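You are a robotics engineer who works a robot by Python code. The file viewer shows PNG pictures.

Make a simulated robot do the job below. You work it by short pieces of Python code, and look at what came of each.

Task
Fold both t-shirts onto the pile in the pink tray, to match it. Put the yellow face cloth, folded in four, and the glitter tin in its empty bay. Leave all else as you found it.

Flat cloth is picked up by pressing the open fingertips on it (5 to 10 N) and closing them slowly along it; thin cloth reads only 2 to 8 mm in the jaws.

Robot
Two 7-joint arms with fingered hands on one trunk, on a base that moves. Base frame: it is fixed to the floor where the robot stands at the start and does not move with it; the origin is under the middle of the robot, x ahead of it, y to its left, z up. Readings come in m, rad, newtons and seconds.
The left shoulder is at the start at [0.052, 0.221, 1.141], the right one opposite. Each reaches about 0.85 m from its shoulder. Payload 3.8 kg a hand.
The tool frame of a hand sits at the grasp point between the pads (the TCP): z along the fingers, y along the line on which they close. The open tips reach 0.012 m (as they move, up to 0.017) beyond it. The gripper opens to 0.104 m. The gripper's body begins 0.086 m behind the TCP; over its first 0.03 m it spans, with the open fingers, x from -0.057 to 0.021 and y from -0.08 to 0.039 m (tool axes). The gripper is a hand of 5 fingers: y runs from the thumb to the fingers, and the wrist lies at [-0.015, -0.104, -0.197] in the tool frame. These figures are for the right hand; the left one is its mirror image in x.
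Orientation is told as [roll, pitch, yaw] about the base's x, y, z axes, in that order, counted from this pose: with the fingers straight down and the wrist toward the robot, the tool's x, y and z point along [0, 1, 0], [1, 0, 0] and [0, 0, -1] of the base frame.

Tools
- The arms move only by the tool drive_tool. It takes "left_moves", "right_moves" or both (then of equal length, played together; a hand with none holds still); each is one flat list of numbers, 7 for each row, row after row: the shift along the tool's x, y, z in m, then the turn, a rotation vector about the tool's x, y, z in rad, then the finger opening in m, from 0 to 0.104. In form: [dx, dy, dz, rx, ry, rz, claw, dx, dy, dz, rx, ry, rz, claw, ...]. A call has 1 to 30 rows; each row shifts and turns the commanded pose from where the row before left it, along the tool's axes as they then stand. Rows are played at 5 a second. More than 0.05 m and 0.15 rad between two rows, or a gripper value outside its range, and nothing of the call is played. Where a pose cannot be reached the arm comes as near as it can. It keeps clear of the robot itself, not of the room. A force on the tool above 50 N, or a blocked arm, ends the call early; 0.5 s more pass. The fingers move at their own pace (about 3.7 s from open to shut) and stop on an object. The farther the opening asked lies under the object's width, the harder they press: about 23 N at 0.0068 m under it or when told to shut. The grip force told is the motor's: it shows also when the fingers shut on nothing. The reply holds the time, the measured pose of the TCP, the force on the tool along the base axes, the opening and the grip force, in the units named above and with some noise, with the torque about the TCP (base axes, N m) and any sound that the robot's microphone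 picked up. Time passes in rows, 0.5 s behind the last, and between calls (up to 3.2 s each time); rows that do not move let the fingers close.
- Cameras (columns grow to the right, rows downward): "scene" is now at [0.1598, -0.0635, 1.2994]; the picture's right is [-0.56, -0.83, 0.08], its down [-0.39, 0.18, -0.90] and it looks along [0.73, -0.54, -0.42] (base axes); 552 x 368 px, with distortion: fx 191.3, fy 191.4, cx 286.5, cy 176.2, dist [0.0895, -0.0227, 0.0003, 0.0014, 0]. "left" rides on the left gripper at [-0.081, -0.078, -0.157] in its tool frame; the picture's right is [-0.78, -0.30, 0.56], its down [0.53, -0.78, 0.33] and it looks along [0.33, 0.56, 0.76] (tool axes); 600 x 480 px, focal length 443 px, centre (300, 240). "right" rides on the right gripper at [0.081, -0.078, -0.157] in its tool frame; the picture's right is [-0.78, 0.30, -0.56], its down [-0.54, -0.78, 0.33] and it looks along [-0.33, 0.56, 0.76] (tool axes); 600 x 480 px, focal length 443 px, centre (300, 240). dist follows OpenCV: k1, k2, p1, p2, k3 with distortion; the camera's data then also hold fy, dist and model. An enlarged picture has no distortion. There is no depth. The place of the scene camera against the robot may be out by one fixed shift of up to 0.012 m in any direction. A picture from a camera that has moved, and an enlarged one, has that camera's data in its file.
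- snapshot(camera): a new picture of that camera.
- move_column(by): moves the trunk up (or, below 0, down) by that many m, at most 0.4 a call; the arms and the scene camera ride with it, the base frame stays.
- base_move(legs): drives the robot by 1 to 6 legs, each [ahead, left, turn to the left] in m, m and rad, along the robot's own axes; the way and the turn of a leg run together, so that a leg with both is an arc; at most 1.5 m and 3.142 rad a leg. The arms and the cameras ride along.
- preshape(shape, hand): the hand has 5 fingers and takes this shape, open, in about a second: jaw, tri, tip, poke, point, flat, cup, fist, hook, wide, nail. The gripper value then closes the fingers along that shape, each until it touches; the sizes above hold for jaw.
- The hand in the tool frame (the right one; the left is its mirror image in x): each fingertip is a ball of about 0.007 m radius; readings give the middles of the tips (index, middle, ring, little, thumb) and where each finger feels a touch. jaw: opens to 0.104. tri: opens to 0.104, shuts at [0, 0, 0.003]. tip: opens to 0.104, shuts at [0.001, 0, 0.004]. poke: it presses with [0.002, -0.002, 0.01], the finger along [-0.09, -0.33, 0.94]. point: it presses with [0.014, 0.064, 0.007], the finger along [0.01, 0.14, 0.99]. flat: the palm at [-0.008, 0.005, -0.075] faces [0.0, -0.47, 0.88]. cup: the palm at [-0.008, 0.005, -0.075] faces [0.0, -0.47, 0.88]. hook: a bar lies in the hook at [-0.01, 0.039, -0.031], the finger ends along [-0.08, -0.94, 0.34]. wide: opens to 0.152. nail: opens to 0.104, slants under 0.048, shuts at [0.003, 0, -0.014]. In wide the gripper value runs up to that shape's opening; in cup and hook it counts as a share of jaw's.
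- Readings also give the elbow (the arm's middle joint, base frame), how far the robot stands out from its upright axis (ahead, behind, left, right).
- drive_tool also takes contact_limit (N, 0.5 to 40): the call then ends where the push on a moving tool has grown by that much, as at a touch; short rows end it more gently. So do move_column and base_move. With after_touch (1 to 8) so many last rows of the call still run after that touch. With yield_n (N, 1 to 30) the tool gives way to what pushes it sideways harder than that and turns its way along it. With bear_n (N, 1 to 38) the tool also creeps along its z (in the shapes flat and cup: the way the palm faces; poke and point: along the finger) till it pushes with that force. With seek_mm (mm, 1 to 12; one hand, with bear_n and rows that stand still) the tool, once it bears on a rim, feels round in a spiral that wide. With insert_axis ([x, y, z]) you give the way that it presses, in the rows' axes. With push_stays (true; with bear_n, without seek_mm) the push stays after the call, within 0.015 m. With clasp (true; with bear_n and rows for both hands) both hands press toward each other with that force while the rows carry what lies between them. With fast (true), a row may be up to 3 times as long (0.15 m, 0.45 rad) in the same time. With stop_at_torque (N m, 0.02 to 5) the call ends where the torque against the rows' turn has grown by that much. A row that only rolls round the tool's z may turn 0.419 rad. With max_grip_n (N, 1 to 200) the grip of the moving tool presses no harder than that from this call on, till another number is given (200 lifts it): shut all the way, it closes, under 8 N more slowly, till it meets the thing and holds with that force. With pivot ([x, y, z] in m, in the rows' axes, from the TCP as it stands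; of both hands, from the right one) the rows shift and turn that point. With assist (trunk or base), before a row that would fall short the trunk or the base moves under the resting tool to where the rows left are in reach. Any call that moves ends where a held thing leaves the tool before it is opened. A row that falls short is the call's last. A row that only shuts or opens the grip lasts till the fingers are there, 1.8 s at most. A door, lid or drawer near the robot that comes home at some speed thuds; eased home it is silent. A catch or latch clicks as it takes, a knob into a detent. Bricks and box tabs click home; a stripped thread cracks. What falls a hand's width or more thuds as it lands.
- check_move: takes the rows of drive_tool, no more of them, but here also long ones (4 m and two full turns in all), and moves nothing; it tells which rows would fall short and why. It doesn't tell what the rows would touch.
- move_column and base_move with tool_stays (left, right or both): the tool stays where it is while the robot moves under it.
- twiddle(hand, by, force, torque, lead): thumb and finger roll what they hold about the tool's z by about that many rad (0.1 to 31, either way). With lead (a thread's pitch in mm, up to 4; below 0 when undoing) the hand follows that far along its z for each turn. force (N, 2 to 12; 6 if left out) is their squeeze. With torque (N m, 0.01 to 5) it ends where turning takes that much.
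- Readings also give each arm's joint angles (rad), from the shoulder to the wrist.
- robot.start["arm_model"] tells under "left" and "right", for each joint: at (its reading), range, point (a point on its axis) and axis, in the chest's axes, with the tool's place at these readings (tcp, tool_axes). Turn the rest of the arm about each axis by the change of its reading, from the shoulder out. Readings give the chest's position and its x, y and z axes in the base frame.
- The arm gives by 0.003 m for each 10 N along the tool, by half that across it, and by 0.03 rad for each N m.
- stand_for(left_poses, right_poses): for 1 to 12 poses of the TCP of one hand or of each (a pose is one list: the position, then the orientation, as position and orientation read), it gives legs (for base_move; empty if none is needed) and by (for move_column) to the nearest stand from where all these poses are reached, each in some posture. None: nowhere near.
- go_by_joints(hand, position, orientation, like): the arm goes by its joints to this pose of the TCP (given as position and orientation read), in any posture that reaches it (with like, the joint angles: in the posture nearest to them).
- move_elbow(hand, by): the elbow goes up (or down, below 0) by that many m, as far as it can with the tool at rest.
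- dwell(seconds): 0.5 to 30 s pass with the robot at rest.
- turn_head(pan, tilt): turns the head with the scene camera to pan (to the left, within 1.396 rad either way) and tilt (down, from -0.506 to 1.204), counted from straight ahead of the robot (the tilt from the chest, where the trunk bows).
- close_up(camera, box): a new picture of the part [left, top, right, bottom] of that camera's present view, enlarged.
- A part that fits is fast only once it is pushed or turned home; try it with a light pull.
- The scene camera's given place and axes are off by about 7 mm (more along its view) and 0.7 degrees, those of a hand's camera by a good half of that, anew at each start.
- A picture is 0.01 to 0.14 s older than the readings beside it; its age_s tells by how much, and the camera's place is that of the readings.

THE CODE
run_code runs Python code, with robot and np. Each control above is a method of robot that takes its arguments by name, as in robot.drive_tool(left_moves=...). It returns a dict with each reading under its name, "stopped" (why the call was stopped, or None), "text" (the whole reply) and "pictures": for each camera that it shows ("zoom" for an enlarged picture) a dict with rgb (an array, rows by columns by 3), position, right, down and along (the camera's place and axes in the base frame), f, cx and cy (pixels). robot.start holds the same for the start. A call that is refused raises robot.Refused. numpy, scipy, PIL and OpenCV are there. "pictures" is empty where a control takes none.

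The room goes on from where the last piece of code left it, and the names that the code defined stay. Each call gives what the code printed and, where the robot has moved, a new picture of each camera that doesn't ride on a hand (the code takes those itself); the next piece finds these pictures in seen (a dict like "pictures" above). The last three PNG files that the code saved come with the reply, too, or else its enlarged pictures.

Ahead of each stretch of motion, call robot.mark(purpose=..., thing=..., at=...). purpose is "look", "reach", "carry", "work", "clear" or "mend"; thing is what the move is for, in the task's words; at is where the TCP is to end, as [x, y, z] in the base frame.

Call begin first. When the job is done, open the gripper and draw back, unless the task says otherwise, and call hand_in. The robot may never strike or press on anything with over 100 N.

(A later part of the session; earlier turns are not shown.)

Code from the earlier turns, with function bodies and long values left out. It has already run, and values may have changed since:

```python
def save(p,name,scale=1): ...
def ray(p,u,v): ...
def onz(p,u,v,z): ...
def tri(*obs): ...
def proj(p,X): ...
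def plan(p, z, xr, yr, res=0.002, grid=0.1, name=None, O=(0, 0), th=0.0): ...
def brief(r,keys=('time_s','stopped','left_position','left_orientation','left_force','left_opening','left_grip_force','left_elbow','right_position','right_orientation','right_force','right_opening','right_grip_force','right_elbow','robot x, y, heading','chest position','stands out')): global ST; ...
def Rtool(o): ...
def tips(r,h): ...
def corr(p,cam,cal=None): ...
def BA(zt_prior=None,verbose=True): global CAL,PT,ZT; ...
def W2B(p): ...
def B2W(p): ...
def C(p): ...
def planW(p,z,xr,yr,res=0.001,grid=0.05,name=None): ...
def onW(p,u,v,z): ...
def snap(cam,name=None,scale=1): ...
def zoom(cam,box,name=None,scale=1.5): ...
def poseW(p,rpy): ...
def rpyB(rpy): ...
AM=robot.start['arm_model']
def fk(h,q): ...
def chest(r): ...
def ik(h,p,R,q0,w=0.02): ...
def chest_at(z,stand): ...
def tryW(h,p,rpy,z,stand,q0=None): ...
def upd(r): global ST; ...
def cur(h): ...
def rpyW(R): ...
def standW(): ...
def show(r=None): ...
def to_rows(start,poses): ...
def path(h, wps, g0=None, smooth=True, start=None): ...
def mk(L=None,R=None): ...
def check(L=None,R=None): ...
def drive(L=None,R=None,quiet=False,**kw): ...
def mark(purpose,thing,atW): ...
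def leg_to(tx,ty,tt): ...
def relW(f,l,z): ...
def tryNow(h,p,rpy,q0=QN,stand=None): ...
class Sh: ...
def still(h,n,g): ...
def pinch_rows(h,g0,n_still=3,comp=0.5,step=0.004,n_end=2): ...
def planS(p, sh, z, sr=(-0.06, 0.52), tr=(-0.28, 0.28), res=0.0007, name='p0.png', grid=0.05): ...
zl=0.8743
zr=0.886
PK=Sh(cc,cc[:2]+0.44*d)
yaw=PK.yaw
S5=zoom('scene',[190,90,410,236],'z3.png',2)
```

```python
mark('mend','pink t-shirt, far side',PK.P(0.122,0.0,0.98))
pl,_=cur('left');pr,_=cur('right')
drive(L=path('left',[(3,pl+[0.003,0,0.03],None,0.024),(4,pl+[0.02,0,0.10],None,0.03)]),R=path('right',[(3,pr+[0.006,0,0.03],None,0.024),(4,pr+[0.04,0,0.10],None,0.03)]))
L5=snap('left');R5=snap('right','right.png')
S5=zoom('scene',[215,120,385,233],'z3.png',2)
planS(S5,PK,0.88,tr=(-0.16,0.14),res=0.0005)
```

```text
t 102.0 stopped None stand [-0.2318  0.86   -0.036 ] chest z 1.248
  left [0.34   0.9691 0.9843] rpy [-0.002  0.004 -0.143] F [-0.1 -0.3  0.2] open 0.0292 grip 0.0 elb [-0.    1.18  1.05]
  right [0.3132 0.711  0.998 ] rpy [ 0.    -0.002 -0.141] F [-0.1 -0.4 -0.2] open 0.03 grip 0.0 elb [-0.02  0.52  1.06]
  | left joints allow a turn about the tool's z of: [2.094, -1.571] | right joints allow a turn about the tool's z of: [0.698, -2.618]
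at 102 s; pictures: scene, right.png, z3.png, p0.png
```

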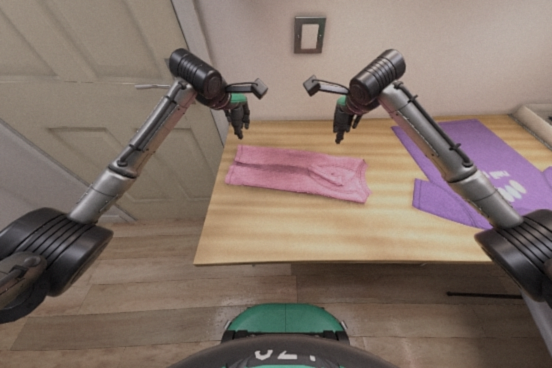

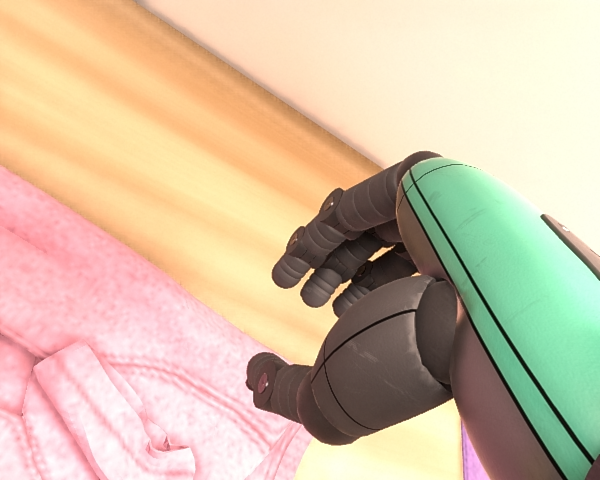

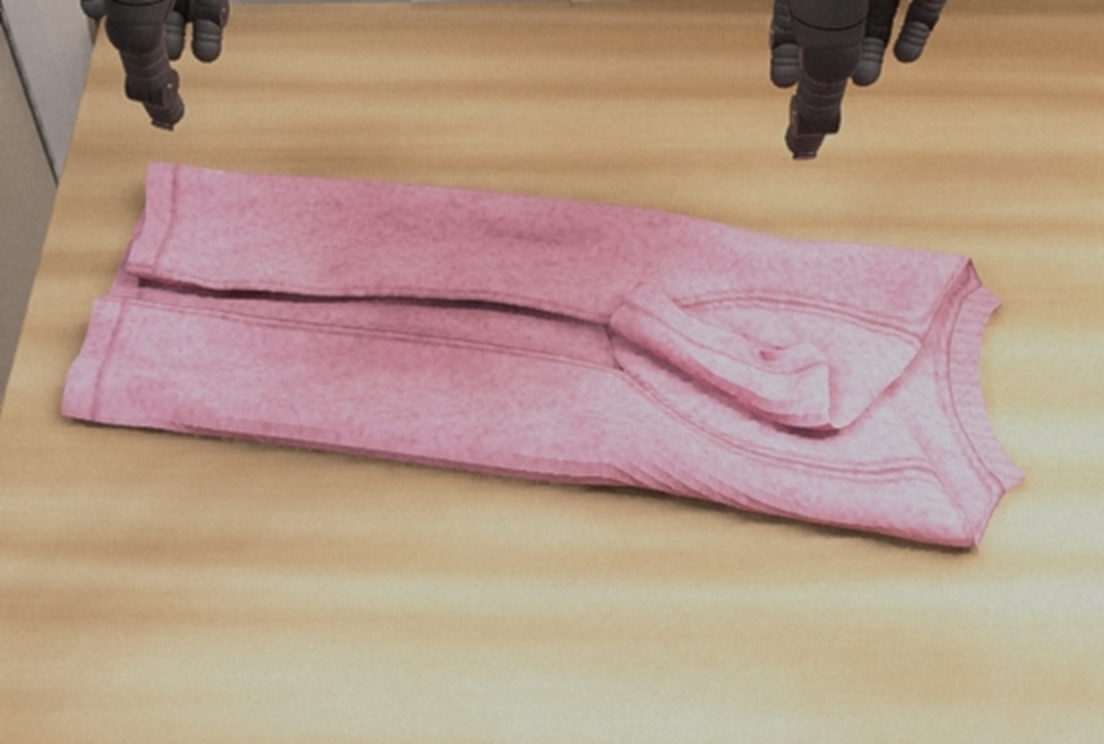

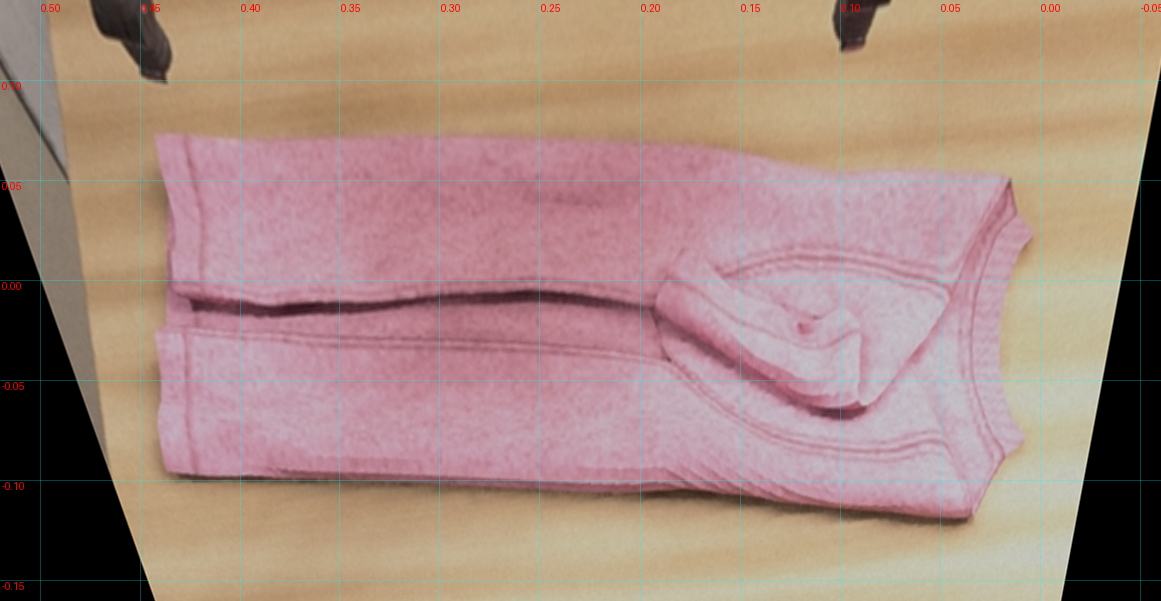

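```python
PK=Sh(PK.P(0.007,-0.031,0)[:2],PK.P(0.438,-0.0125,0)[:2]); yaw=PK.yaw; print(PK.o,PK.L,yaw)
yl=yaw-np.pi/2; yr=yaw+np.pi/2
gl=PK.P(0.404,0.052,0.892); gr=PK.P(0.401,-0.064,0.902); print(gl,gr)
Lp=path('left',[(9,gl+[0,0,0.06],[0,0,yl+0.25],0.04),(3,gl+[0,0,0.035],[0,0,yl],0.04),(2,gl+[0,0,0.015],None,0.04),(2,gl,None,0.04)])
Rp=path('right',[(9,gr+[0,-0.06,0.07],[0,0,yr-0.25],0.046),(3,gr+[0,-0.01,0.04],[0,0,yr],0.046),(2,gr+[0,0,0.015],None,0.046),(2,gr,None,0.046)])
def arc(sh,t,s0,s1,z0,z1,H,n,R,g=0):
    out=[]
    for k in range(1,n+1):
        th=np.pi*k/n; u=(1-np.cos(th))/2
        out.append((sh.P(s0+(s1-s0)*u,t,z0+(z1-z0)*u+H*np.sin(th)),R,g))
    return out
check(L=Lp+arc(PK,0.052,0.39,0.02,0.88,0.90,0.13,12,Rtool([0,0,yl])),R=Rp+arc(PK,-0.064,0.40,0.03,0.89,0.91,0.13,12,Rtool([0,0,yr])))
for h,p,y in(('left',gl,yl),('right',gr,yr),('left',PK.P(0.02,0.052,0.9),yl),('right',PK.P(0.03,-0.064,0.9),yr)):
    print(h,tryNow(h,p,[0,0,y],np.array(ST[h+'_joint angles'])))
```

```text
[0.2349 0.5996] 0.43139685905207975 -0.18628262222886327
[0.3608 0.987  0.892 ] [0.2463 1.0056 0.902 ]
left hand would fall short: row 26, 27, 28 (row 26: joint 2 at its end (1 is at the shoulder); short by 0.039 m and 0.0 rad; the last pose is in reach with the trunk moved by -0.1 m; with assist the robot looks for a place from which the rows are in reach)
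left fingertips at the last pose, as now bent (base frame): [[0.269, 0.843, 0.896], [0.278, 0.857, 0.896], [0.286, 0.872, 0.9], [0.297, 0.883, 0.912], [0.234, 0.87, 0.897]]
right fingertips at the last pose, as now bent (base frame): [[0.162, 0.77, 0.905], [0.171, 0.784, 0.905], [0.178, 0.799, 0.909], [0.185, 0.813, 0.921], [0.204, 0.752, 0.906]]
left (array([ 1.1035,  0.1321, -0.3495,  0.5239,  1.0092, -1.6083, -1.6689]), np.float64(0.00017398161295848489), np.float64(0.000982869049375081), array([0.0677, 1.1039, 1.1263]))
right (array([ 0.8253, -0.062 , -0.8494,  1.2188,  0.8857, -1.2472, -0.5952]), np.float64(4.085891592144708e-05), np.float64(0.00027882643472969097), array([0.0058, 0.6751, 1.0524]))
left (array([ 1.3212, -0.3814, -1.5132,  0.3644,  1.9124, -0.9574, -1.1953]), np.float64(0.019493990441830946), np.float64(0.09703569023633406), array([0.0455, 0.9399, 1.1708]))
right (array([ 0.2608,  0.6573, -0.1808,  1.829 ,  1.2791, -1.5435, -1.0222]), np.float64(2.9413437923584065e-05), np.float64(0.0003033622073086149), array([-0.1399,  0.4648,  1.0229]))
at 102 s; pictures: scene
```

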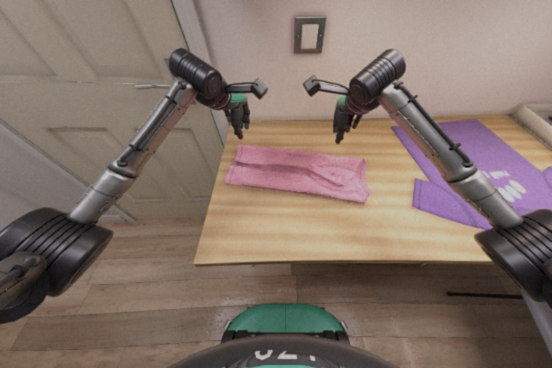

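```python
rg={h:np.array(AM[h]['range']) for h in AM}
def margin(h,q): return float(np.min(np.minimum(q-rg[h][:,0],rg[h][:,1]-q)))
qL=np.array([1.1,0.13,-0.35,0.52,1.0,-1.6,-1.67]); qR=np.array([0.5,0.3,-0.5,1.5,1.0,-1.4,-0.8])
for sy in(0.86,0.80,0.76):
  for hd in(-0.036,-0.19):
    st=(-0.225,sy,hd); out=[]
    for h,p,y,q0 in(('left',gl,yl,qL),('right',gr,yr,qR),('left',PK.P(0.02,0.052,0.9),yl,qL),('right',PK.P(0.03,-0.064,0.9),yr,qR)):
        q,e,er,el=tryNow(h,p,[0,0,y],q0,stand=st); out.append((round(float(e),4),round(margin(h,q),2),round(float(q[3]),2)))
    print(st,out)
```

```text
(-0.225, 0.86, -0.036) [(0.0, 0.37, 0.63), (0.0, 0.28, 1.25), (0.0169, 0.02, 0.37), (0.0, 0.44, 1.86)]
(-0.225, 0.86, -0.19) [(0.0, 0.3, 0.98), (0.0, 0.11, 1.06), (0.0005, 0.02, 0.25), (0.0, 0.41, 1.72)]
(-0.225, 0.8, -0.036) [(0.0, 0.33, 0.57), (0.0, 0.12, 1.03), (0.0004, 0.02, 0.33), (0.0, 0.48, 1.9)]
(-0.225, 0.8, -0.19) [(0.0, 0.26, 0.94), (0.0001, 0.02, 0.79), (0.0, 0.21, 0.84), (0.0, 0.45, 1.76)]
(-0.225, 0.76, -0.036) [(0.0, 0.32, 0.47), (0.0001, 0.02, 0.83), (0.0, 0.12, 0.7), (0.0, 0.5, 1.91)]
(-0.225, 0.76, -0.19) [(0.0, 0.24, 0.88), (0.0114, 0.02, 0.76), (0.0, 0.31, 1.02), (0.0, 0.47, 1.77)]
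at 102 s; pictures: none, as the robot has not moved
```

```python
mark('reach','pink t-shirt, hem corners',gr)
upd(robot.base_move(legs=[leg_to(-0.228,0.812,-0.115)])); show()
Lp=path('left',[(9,gl+[0,0,0.06],[0,0,yl+0.25],0.04),(3,gl+[0,0,0.035],[0,0,yl],0.04),(2,gl+[0,0,0.015],None,0.04),(2,gl,None,0.04)])
Rp=path('right',[(9,gr+[0,-0.06,0.07],[0,0,yr-0.25],0.046),(3,gr+[0,-0.01,0.04],[0,0,yr],0.046),(2,gr+[0,0,0.015],None,0.046),(2,gr,None,0.046)])
print(np.abs(np.array(mk(Lp,Rp)['left_moves']).reshape(-1,7)).max(0),np.abs(np.array(mk(Lp,Rp)['right_moves']).reshape(-1,7)).max(0))
r=check(L=Lp+arc(PK,0.052,0.39,0.02,0.88,0.90,0.13,12,Rtool([0,0,yl])),R=Rp+arc(PK,-0.064,0.40,0.03,0.89,0.91,0.13,12,Rtool([0,0,yr])))
```

```text
t 103.6 stopped None stand [-0.225   0.8139 -0.104 ] chest z 1.248
  left [0.3505 0.8759 0.9841] rpy [-0.002  0.002 -0.222] F [0.3 0.  0.2] open 0.0292 grip 0.0 elb [0.02 1.11 1.05]
  right [0.303  0.6209 0.9977] rpy [ 0.    -0.002 -0.22 ] F [-0.6 -0.2  0.1] open 0.03 grip 0.1 elb [-0.05  0.45  1.06]
[0.0208 0.0085 0.0101 0.     0.0003 0.1428 0.04  ] [0.0455 0.0211 0.013  0.0002 0.0002 0.1505 0.046 ]
every row is in reach
left fingertips at the last pose, as now bent (base frame): [[0.269, 0.842, 0.896], [0.278, 0.856, 0.896], [0.286, 0.87, 0.9], [0.296, 0.882, 0.912], [0.234, 0.869, 0.897]]
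right fingertips at the last pose, as now bent (base frame): [[0.163, 0.769, 0.906], [0.172, 0.784, 0.906], [0.179, 0.799, 0.91], [0.186, 0.812, 0.922], [0.205, 0.752, 0.907]]
at 104 s; pictures: scene
```

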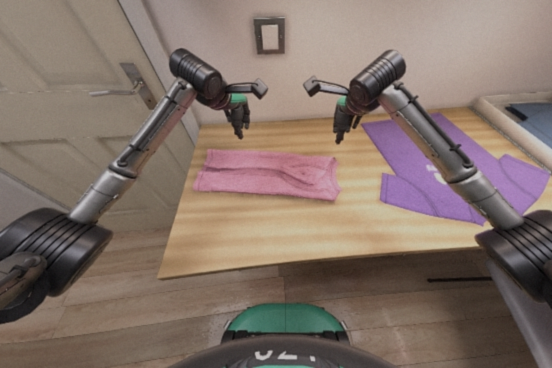

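```python
Lp=path('left',[(11,gl+[0,0,0.06],[0,0,yl+0.25],0.04),(3,gl+[0,0,0.035],[0,0,yl],0.04),(2,gl+[0,0,0.015],None,0.04),(2,gl,None,0.04)])
Rp=path('right',[(11,gr+[0,-0.06,0.07],[0,0,yr-0.25],0.046),(3,gr+[0,-0.01,0.04],[0,0,yr],0.046),(2,gr+[0,0,0.015],None,0.046),(2,gr,None,0.046)])
drive(L=Lp,R=Rp)
L5=snap('left','left.png');R5=snap('right','right.png')
S5=zoom('scene',[160,110,360,243],'z3.png',2)
```

```text
t 108.1 stopped None stand [-0.2249  0.8143 -0.104 ] chest z 1.2478
  left [0.3606 0.9869 0.8923] rpy [ 0.     0.004 -1.757] F [ 0.2 -0.2  0. ] open 0.0392 grip 0.1 elb [0.07 1.12 1.11]
  right [0.2461 1.0051 0.9024] rpy [-0.002  0.     1.384] F [-0.1 -0.1 -0.1] open 0.0451 grip 0.0 elb [0.04 0.64 1.13]
  | left joints allow a turn about the tool's z of: [0.175, -1.745] | right joints allow a turn about the tool's z of: [1.571, -0.349]
at 108 s; pictures: scene, left.png, right.png, z3.png
```

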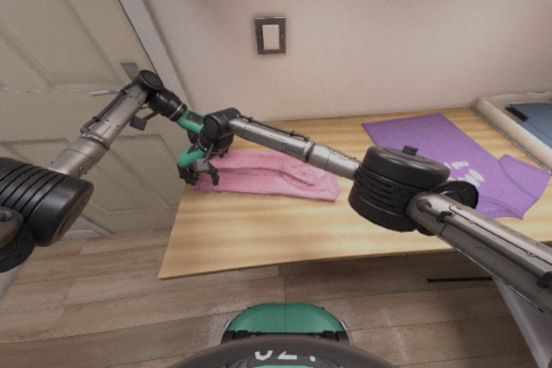

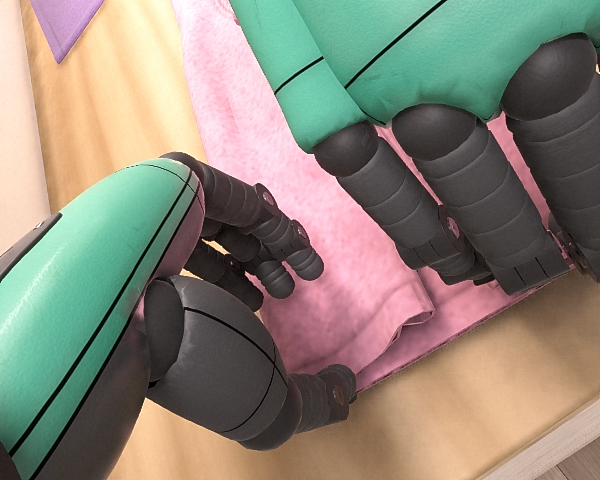

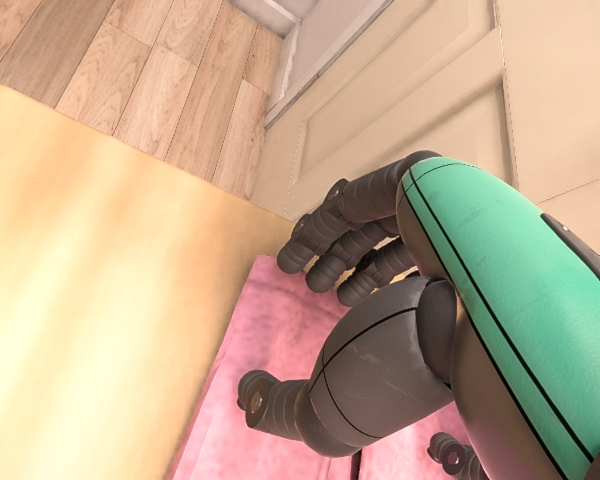

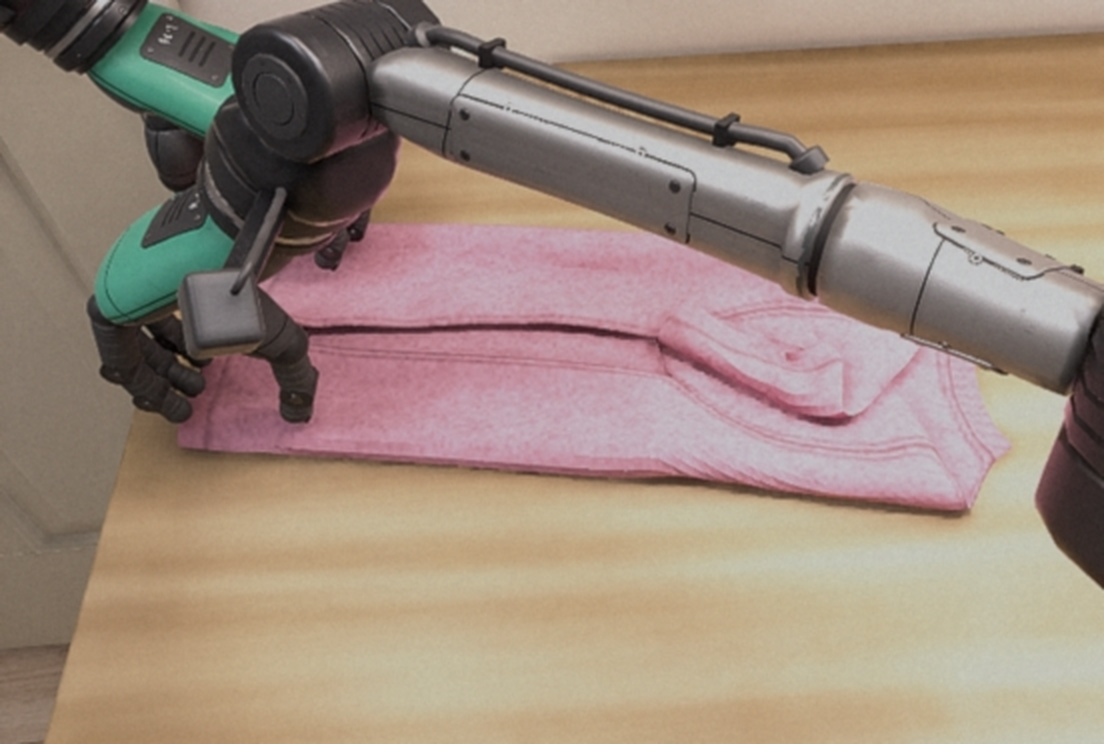

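```python
def pad(L,R):
    n=max(len(L),len(R)); return [L[0]]*(n-len(L))+L,[R[0]]*(n-len(R))+R
mark('work','pink t-shirt, fold the hem onto the collar',PK.P(0.03,-0.064,0.91))
Lp,Rp=pad(pinch_rows('left',0.04,7,comp=0.4),pinch_rows('right',0.046,7,comp=-0.25))
drive(L=Lp,R=Rp,bear_n=7)
for h in('left','right'): print(ST[h+'_fingertips'],PK.inv(cur(h)[0]))
L5=snap('left','left.png');R5=snap('right','right.png')
S5=zoom('scene',[160,110,360,243],'z3.png',2)
```

```text
t 112.8 stopped None stand [-0.225   0.8143 -0.104 ] chest z 1.248
  left [0.3576 0.9731 0.8767] rpy [ 0.002  0.002 -1.757] F [0.3 1.1 7. ] open 0.0056 grip 23.0 elb [0.07 1.11 1.1 ]
  right [0.244  0.9969 0.8856] rpy [-0.005 -0.009  1.387] F [0.1 1.8 8.1] open 0.0059 grip 23.2 elb [0.03 0.63 1.12]
  | left_mean force: [-1.41, 0.09, 7.78] | right_mean force: [-1.54, 0.92, 7.62] | left joints allow a turn about the tool's z of: [0.175, -1.745] | right joints allow a turn about the tool's z of: [1.571, -0.349]
[[-0.005, 0.0116, 0.0041], [0.0106, 0.0078, 0.0039], [0.0285, 0.0067, 0.0014], [0.0427, 0.0079, -0.0122], [-0.0012, -0.0034, -0.0001]] [0.3898 0.0514]
[[0.0068, 0.0105, 0.0043], [-0.0113, 0.0085, 0.0025], [-0.0276, 0.0048, -0.0001], [-0.0426, 0.0073, -0.011], [0.0011, -0.0028, -0.0002]] [ 0.392  -0.0646]
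at 113 s; pictures: scene, left.png, right.png, z3.png
```

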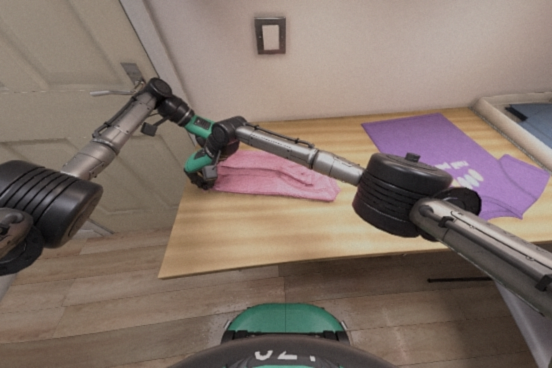

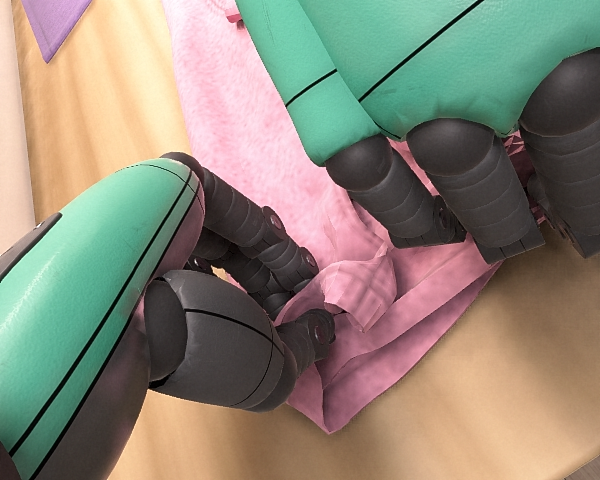

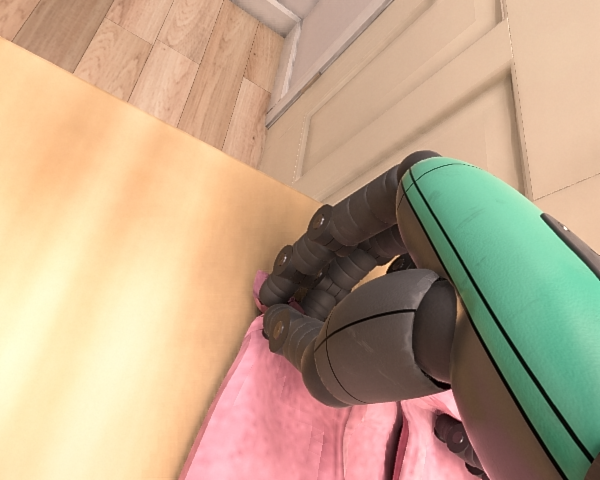

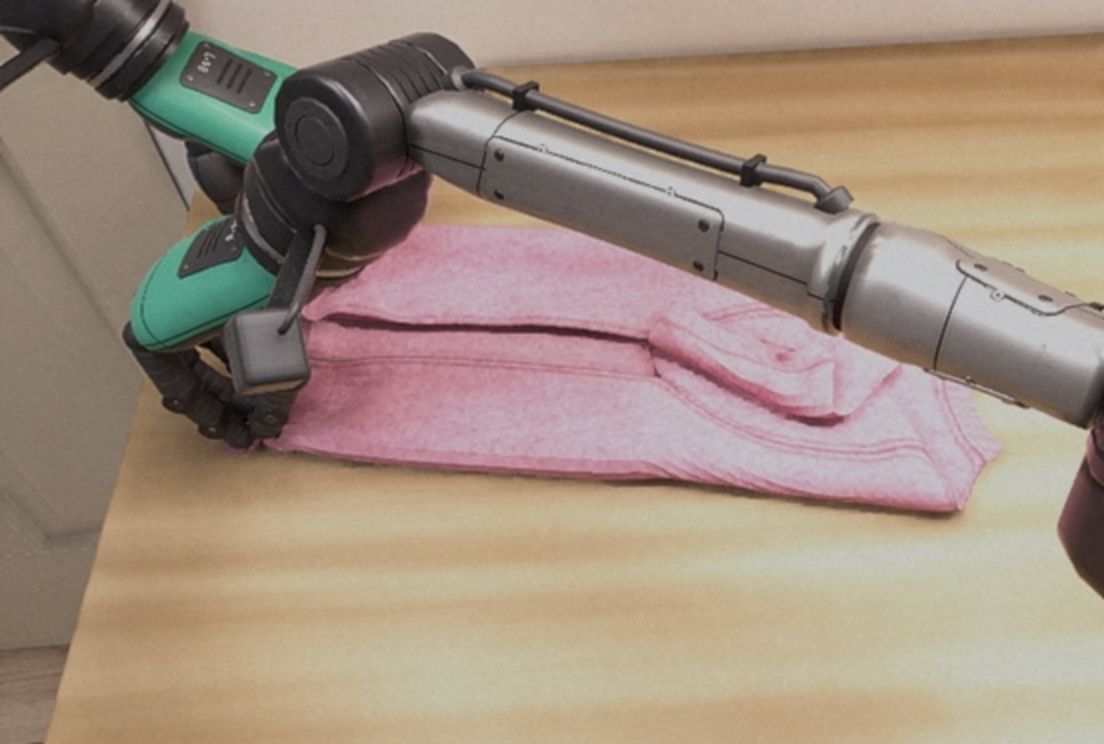

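```python
zl=0.8767; zr=0.8856
drive(L=path('left',[(3,PK.P(0.388,0.052,zl+0.02),[0,0,yl],0),(4,PK.P(0.365,0.052,zl+0.065),None,0)],g0=0),
      R=path('right',[(3,PK.P(0.39,-0.065,zr+0.02),[0,0,yr],0),(4,PK.P(0.367,-0.065,zr+0.065),None,0)],g0=0))
L5=snap('left','left.png');R5=snap('right','right.png')
S5=zoom('scene',[160,110,360,243],'z3.png',2)
```

```text
t 115.7 stopped None stand [-0.2249  0.8143 -0.104 ] chest z 1.2488
  left [0.3544 0.9489 0.9376] rpy [ 0.    -0.004 -1.757] F [ 0.1 -0.1  0.1] open 0.0044 grip 22.7 elb [0.07 1.11 1.11]
  right [0.2397 0.9716 0.9463] rpy [0.003 0.005 1.388] F [-0.3 -0.   0.1] open 0.0026 grip 23.3 elb [0.05 0.59 1.16]
  | left joints allow a turn about the tool's z of: [0.524, -1.745] | right joints allow a turn about the tool's z of: [1.92, -0.698]
at 116 s; pictures: scene, left.png, right.png, z3.png
```

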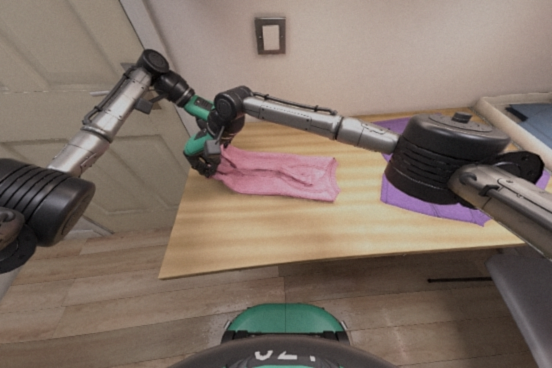

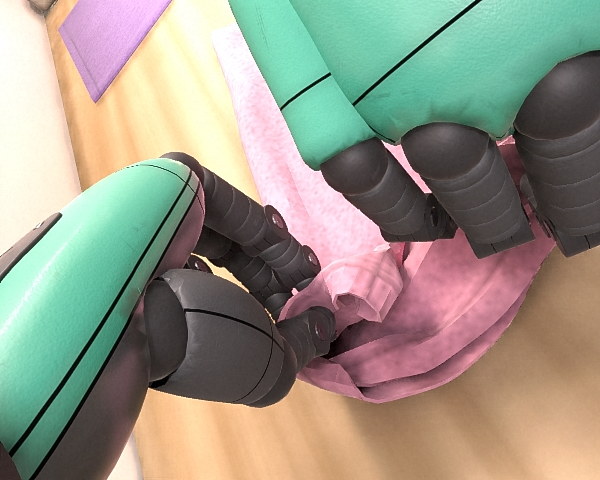

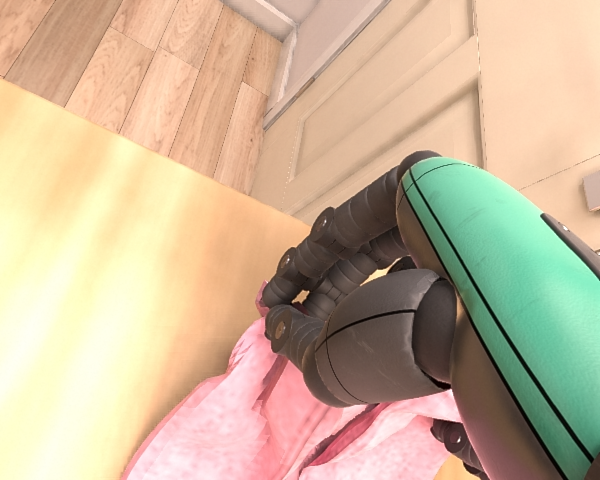

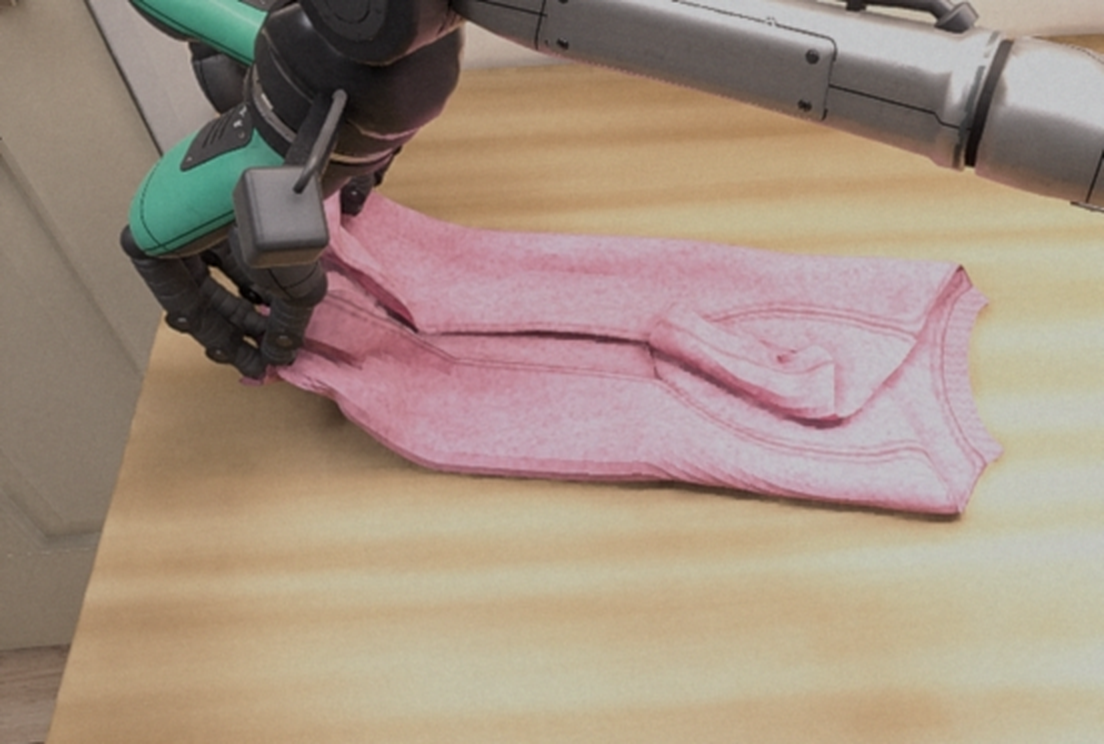

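```python
drive(L=path('left',[(4,PK.P(0.30,0.068,zl+0.125),None,0),(4,PK.P(0.21,0.074,zl+0.15),None,0),(5,PK.P(0.10,0.072,zl+0.105),None,0)],g0=0),
      R=path('right',[(4,PK.P(0.302,-0.076,zr+0.125),None,0),(4,PK.P(0.212,-0.08,zr+0.15),None,0),(5,PK.P(0.102,-0.078,zr+0.105),None,0)],g0=0))
L5=snap('left','left.png');R5=snap('right','right.png')
S5=zoom('scene',[210,90,410,223],'z3.png',2)
```

```text
t 120.8 stopped None stand [-0.225   0.8143 -0.104 ] chest z 1.2486
  left [0.3239 0.6833 0.9804] rpy [ 0.002  0.    -1.757] F [ 0.  -0.1  0.2] open 0.0041 grip 22.8 elb [0.09 0.97 1.14]
  right [0.1761 0.7138 0.9913] rpy [0.005 0.012 1.387] F [ 0.1  0.  -0.1] open 0.0022 grip 22.7 elb [-0.05  0.37  1.18]
  | left joints allow a turn about the tool's z of: [0.175, -1.92] | right joints allow a turn about the tool's z of: [2.967, -2.793]
at 121 s; pictures: scene, left.png, right.png, z3.png
```

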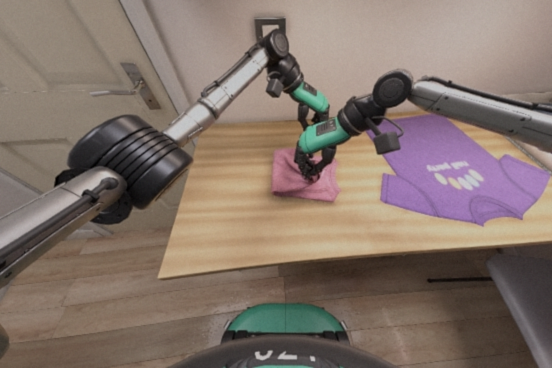

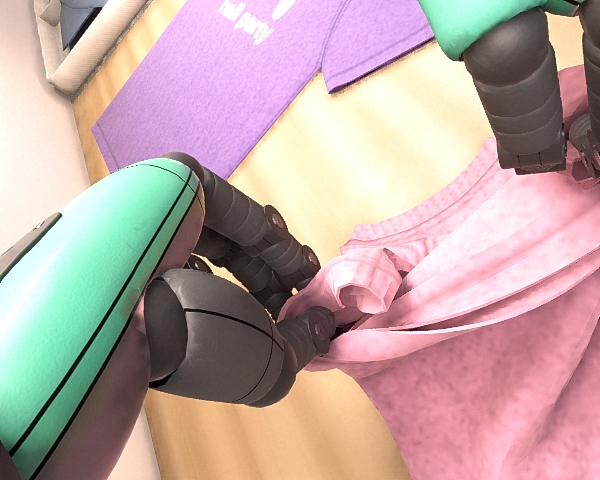

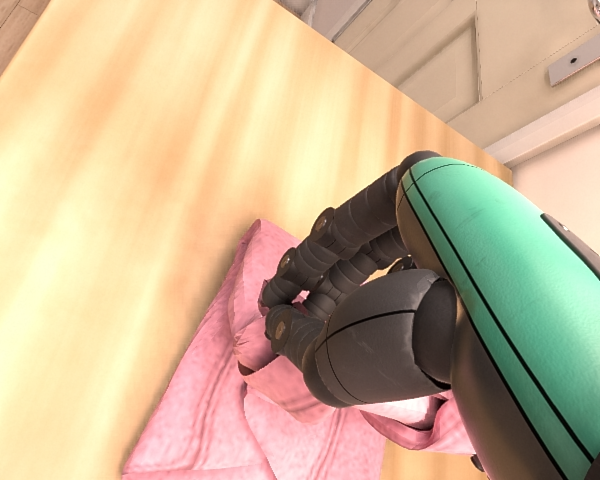

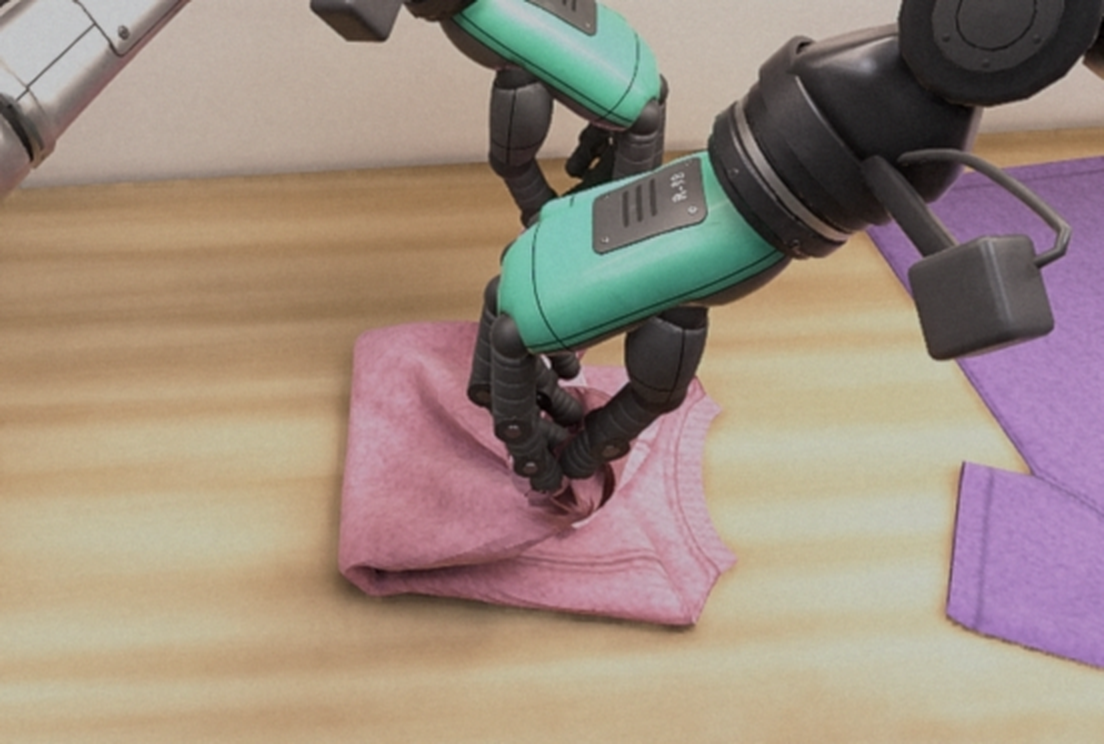

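```python
print(PK.inv(onW(S5,341/2,570/2,0.885)),PK.inv(onW(S5,356/2,340/2,0.89)),PK.inv(onW(S5,736/2,563/2,0.875)),PK.inv(onW(S5,721/2,409/2,0.875)))
drive(L=path('left',[(4,PK.P(0.052,0.068,zl+0.062),None,0),(4,PK.P(0.03,0.064,zl+0.028),None,0)],g0=0),
      R=path('right',[(4,PK.P(0.054,-0.076,zr+0.062),None,0),(4,PK.P(0.032,-0.072,zr+0.028),None,0)],g0=0))
L5=snap('left','left.png');R5=snap('right')
S5=zoom('scene',[240,110,390,210],'z3.png',2)
planS(S5,PK,0.885,sr=(-0.06,0.32),tr=(-0.14,0.14),res=0.0004)
```

```text
[ 0.2028 -0.0765] [0.2144 0.0826] [ 0.0008 -0.0493] [-0.0007  0.0583]
t 123.2 stopped None stand [-0.225   0.8143 -0.104 ] chest z 1.249
  left [0.3025 0.6173 0.9055] rpy [ 0.002  0.    -1.757] F [-0.1 -0.1  0.5] open 0.0044 grip 23.3 elb [0.07 0.91 1.17]
  right [0.1699 0.6442 0.9133] rpy [0.007 0.007 1.386] F [ 0.2 -0.   0.1] open 0.0022 grip 23.1 elb [-0.09  0.34  1.16]
  | left joints allow a turn about the tool's z of: [0.0, -1.745] | right joints allow a turn about the tool's z of: [3.142, -1.745]
at 124 s; pictures: scene, left.png, z3.png, p0.png
```

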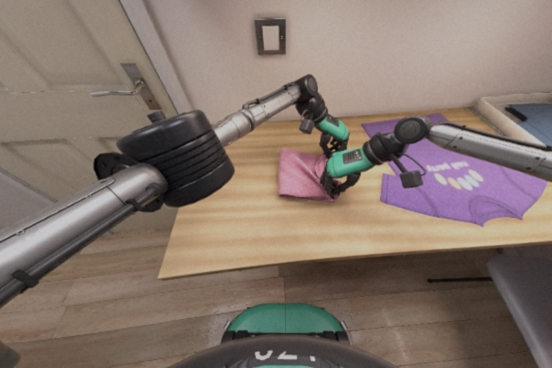

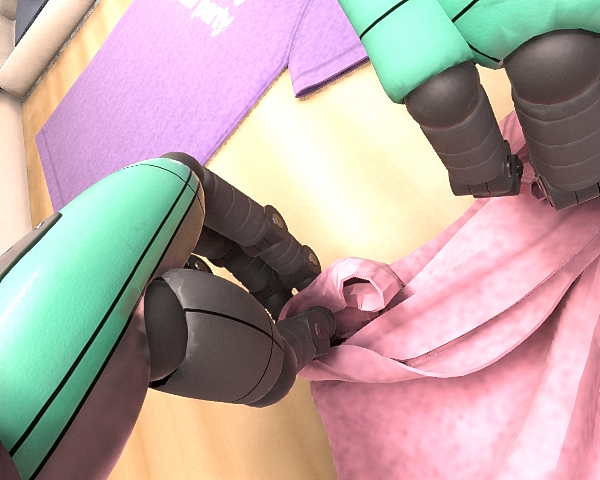

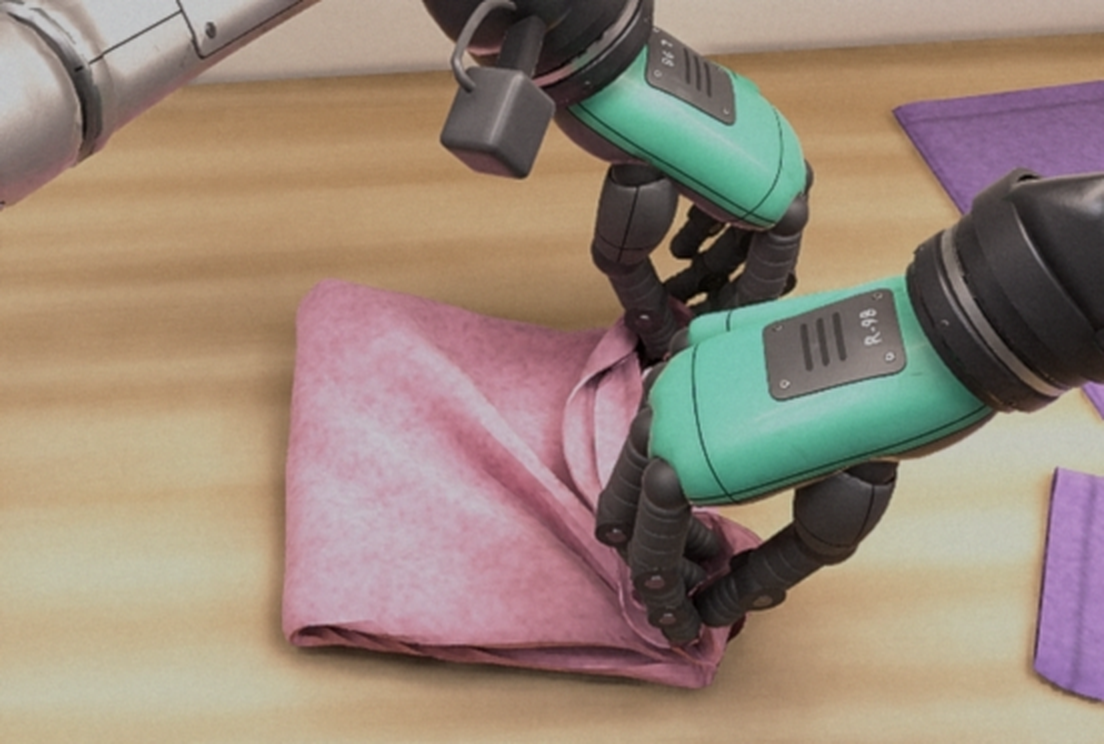

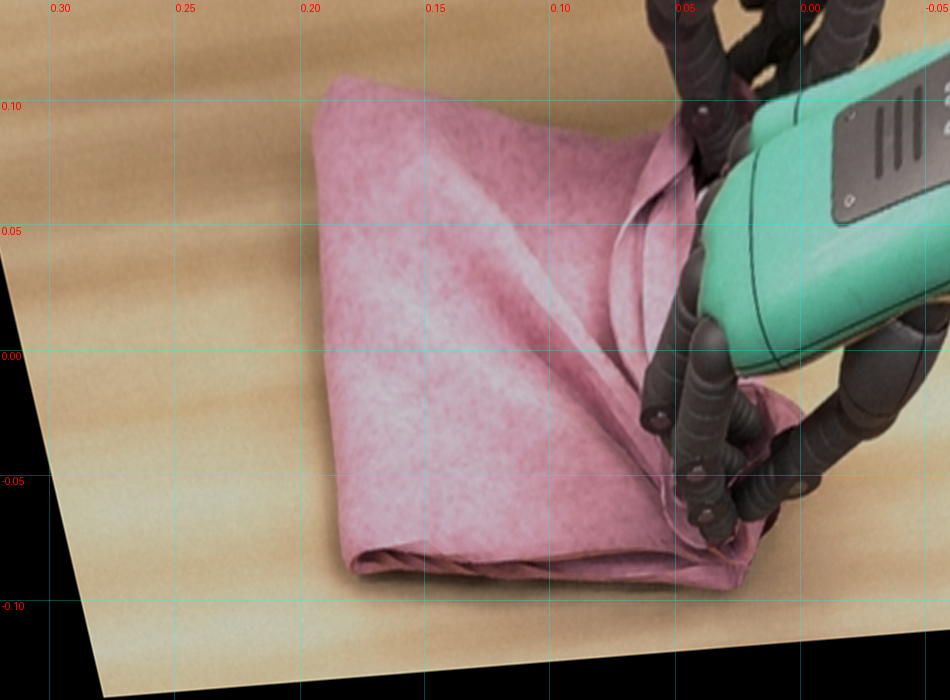

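```python
mark('clear','pink t-shirt, hem',PK.P(0.06,-0.07,1.0))
drive(L=path('left',[(3,PK.P(0.034,0.064,zl+0.028),None,0),(5,PK.P(0.02,0.064,zl+0.03),None,0.036),(3,PK.P(0.005,0.064,zl+0.06),None,0.036),(4,PK.P(0.06,0.07,zl+0.13),None,0.036)],g0=0),
      R=path('right',[(3,PK.P(0.048,-0.072,zr+0.03),None,0),(5,PK.P(0.034,-0.072,zr+0.031),None,0.036),(3,PK.P(0.015,-0.072,zr+0.06),None,0.036),(4,PK.P(0.0,-0.072,zr+0.13),None,0.04)],g0=0))
L5=snap('left','left.png');R5=snap('right')
S5=zoom('scene',[240,110,390,210],'z3.png',2)
planS(S5,PK,0.885,sr=(-0.06,0.32),tr=(-0.14,0.14),res=0.0004)
```

```text
t 131.5 stopped None stand [-0.2249  0.8143 -0.104 ] chest z 1.2467
  left [0.2987 0.6    0.9181] rpy [-0.002 -0.002 -1.754] F [0.2 0.2 0.3] open 0.0337 grip 0.1 elb [0.06 0.87 1.19]
  right [0.1682 0.6335 0.9325] rpy [0.007 0.008 1.388] F [-0.2 -0.2  0.1] open 0.0355 grip 0.0 elb [-0.1   0.34  1.17]
  | left hand out of reach, approached as far as the arm can: row 10 (row 10: joint 2 at its end (1 is at the shoulder); short by 0.007 m and 0.0 rad) | left joints allow a turn about the tool's z of: [0.0, 0.0] | right joints allow a turn about the tool's z of: [3.142, -1.745]
at 132 s; pictures: scene, left.png, z3.png, p0.png
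```

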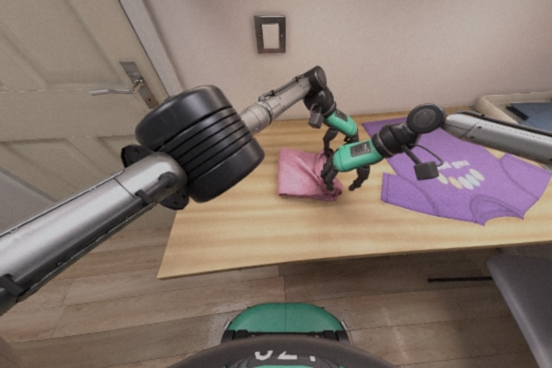

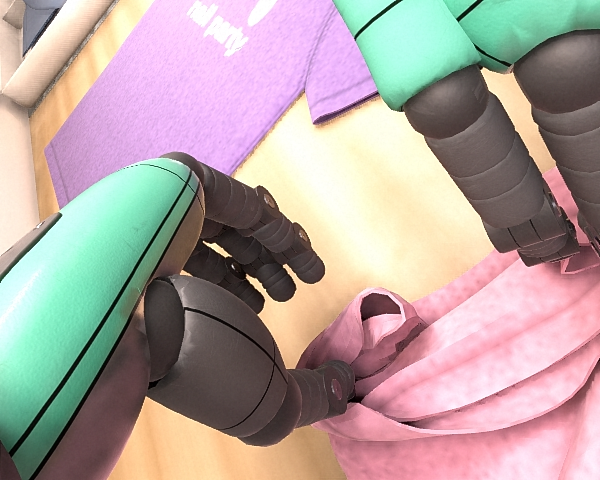

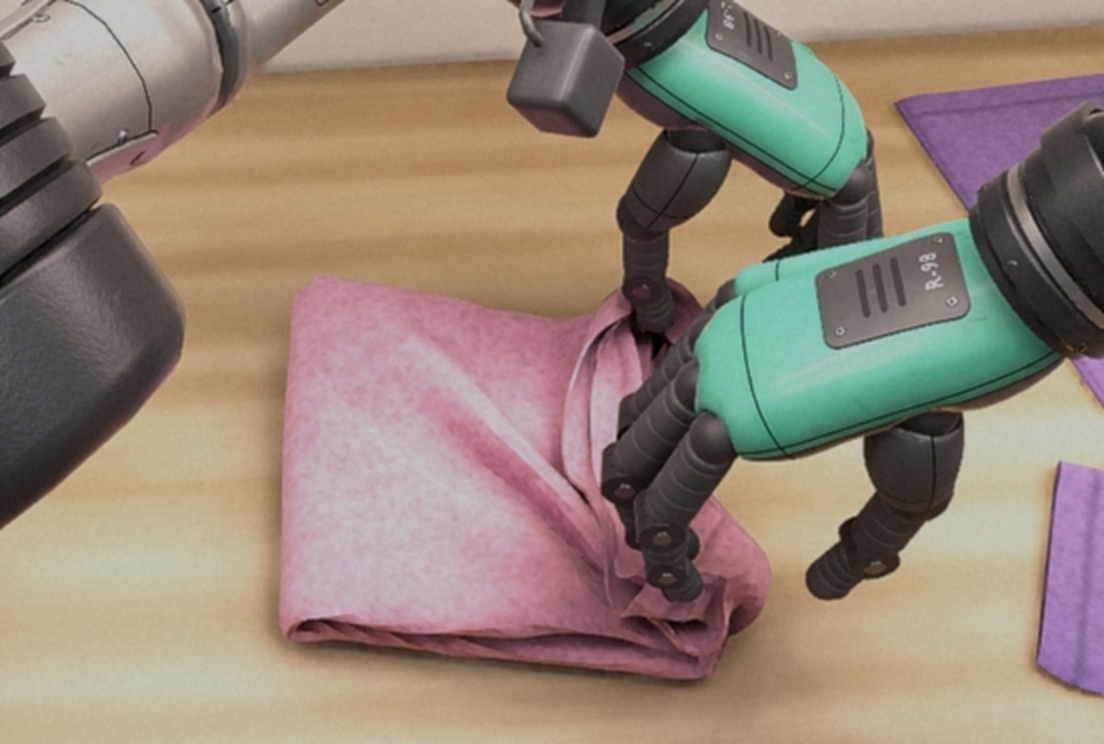

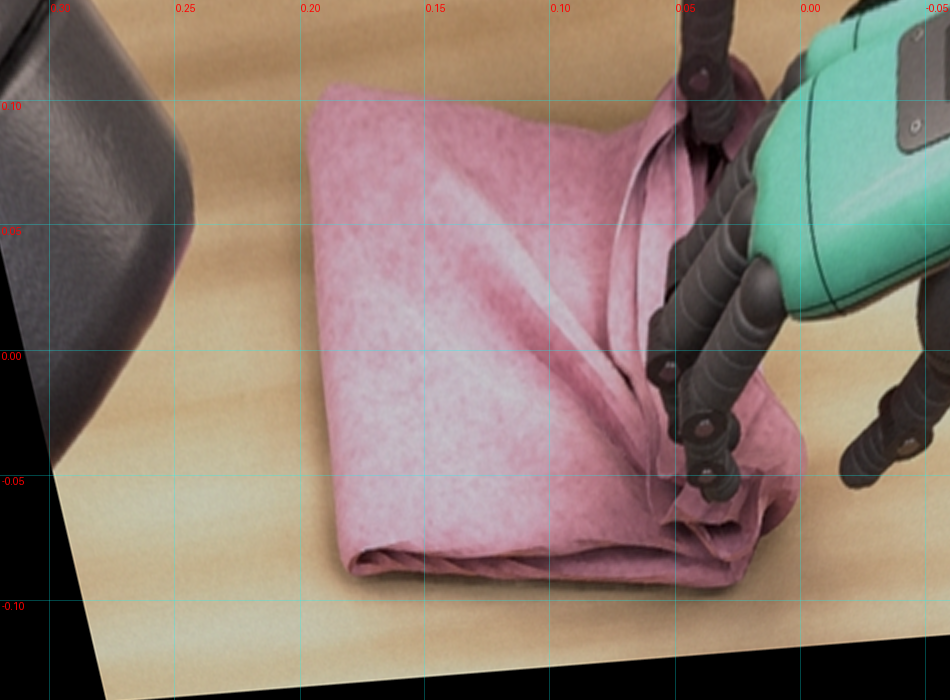

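```python
pl,_=cur('left');pr,_=cur('right')
Lp=path('left',[(3,pl+[-0.003,0.012,0.04],None,0.036),(4,[0.29,0.75,1.02],[0,0,yl+0.4],0.04),(7,[0.22,1.03,1.02],[0,0,-0.6],0.04)])
Rp=path('right',[(3,pr+[0,0,0.04],None,0.04),(4,pr+[0,-0.02,0.09],None,0.046),(7,pr+[0.03,-0.03,0.10],None,0.05)])
drive(L=Lp,R=Rp)
R5=snap('right','right.png')
S5=zoom('scene',[255,130,365,215],'z3.png',2)
planS(S5,PK,0.885,sr=(-0.06,0.32),tr=(-0.14,0.14),res=0.0004)
```

```text
t 136.3 stopped None stand [-0.225   0.8143 -0.104 ] chest z 1.2466
  left [0.2194 1.03   1.0201] rpy [ 0.002 -0.005 -0.597] F [-0.3 -0.3  0.2] open 0.0385 grip 0.1 elb [-0.11  1.32  1.24]
  right [0.1979 0.604  1.0327] rpy [0.007 0.01  1.381] F [-0.1  0.3  0.2] open 0.0496 grip 0.1 elb [-0.09  0.34  1.2 ]
  | left joints allow a turn about the tool's z of: [3.316, -2.443] | right joints allow a turn about the tool's z of: [3.316, -2.443]
at 136 s; pictures: scene, right.png, z3.png, p0.png
```

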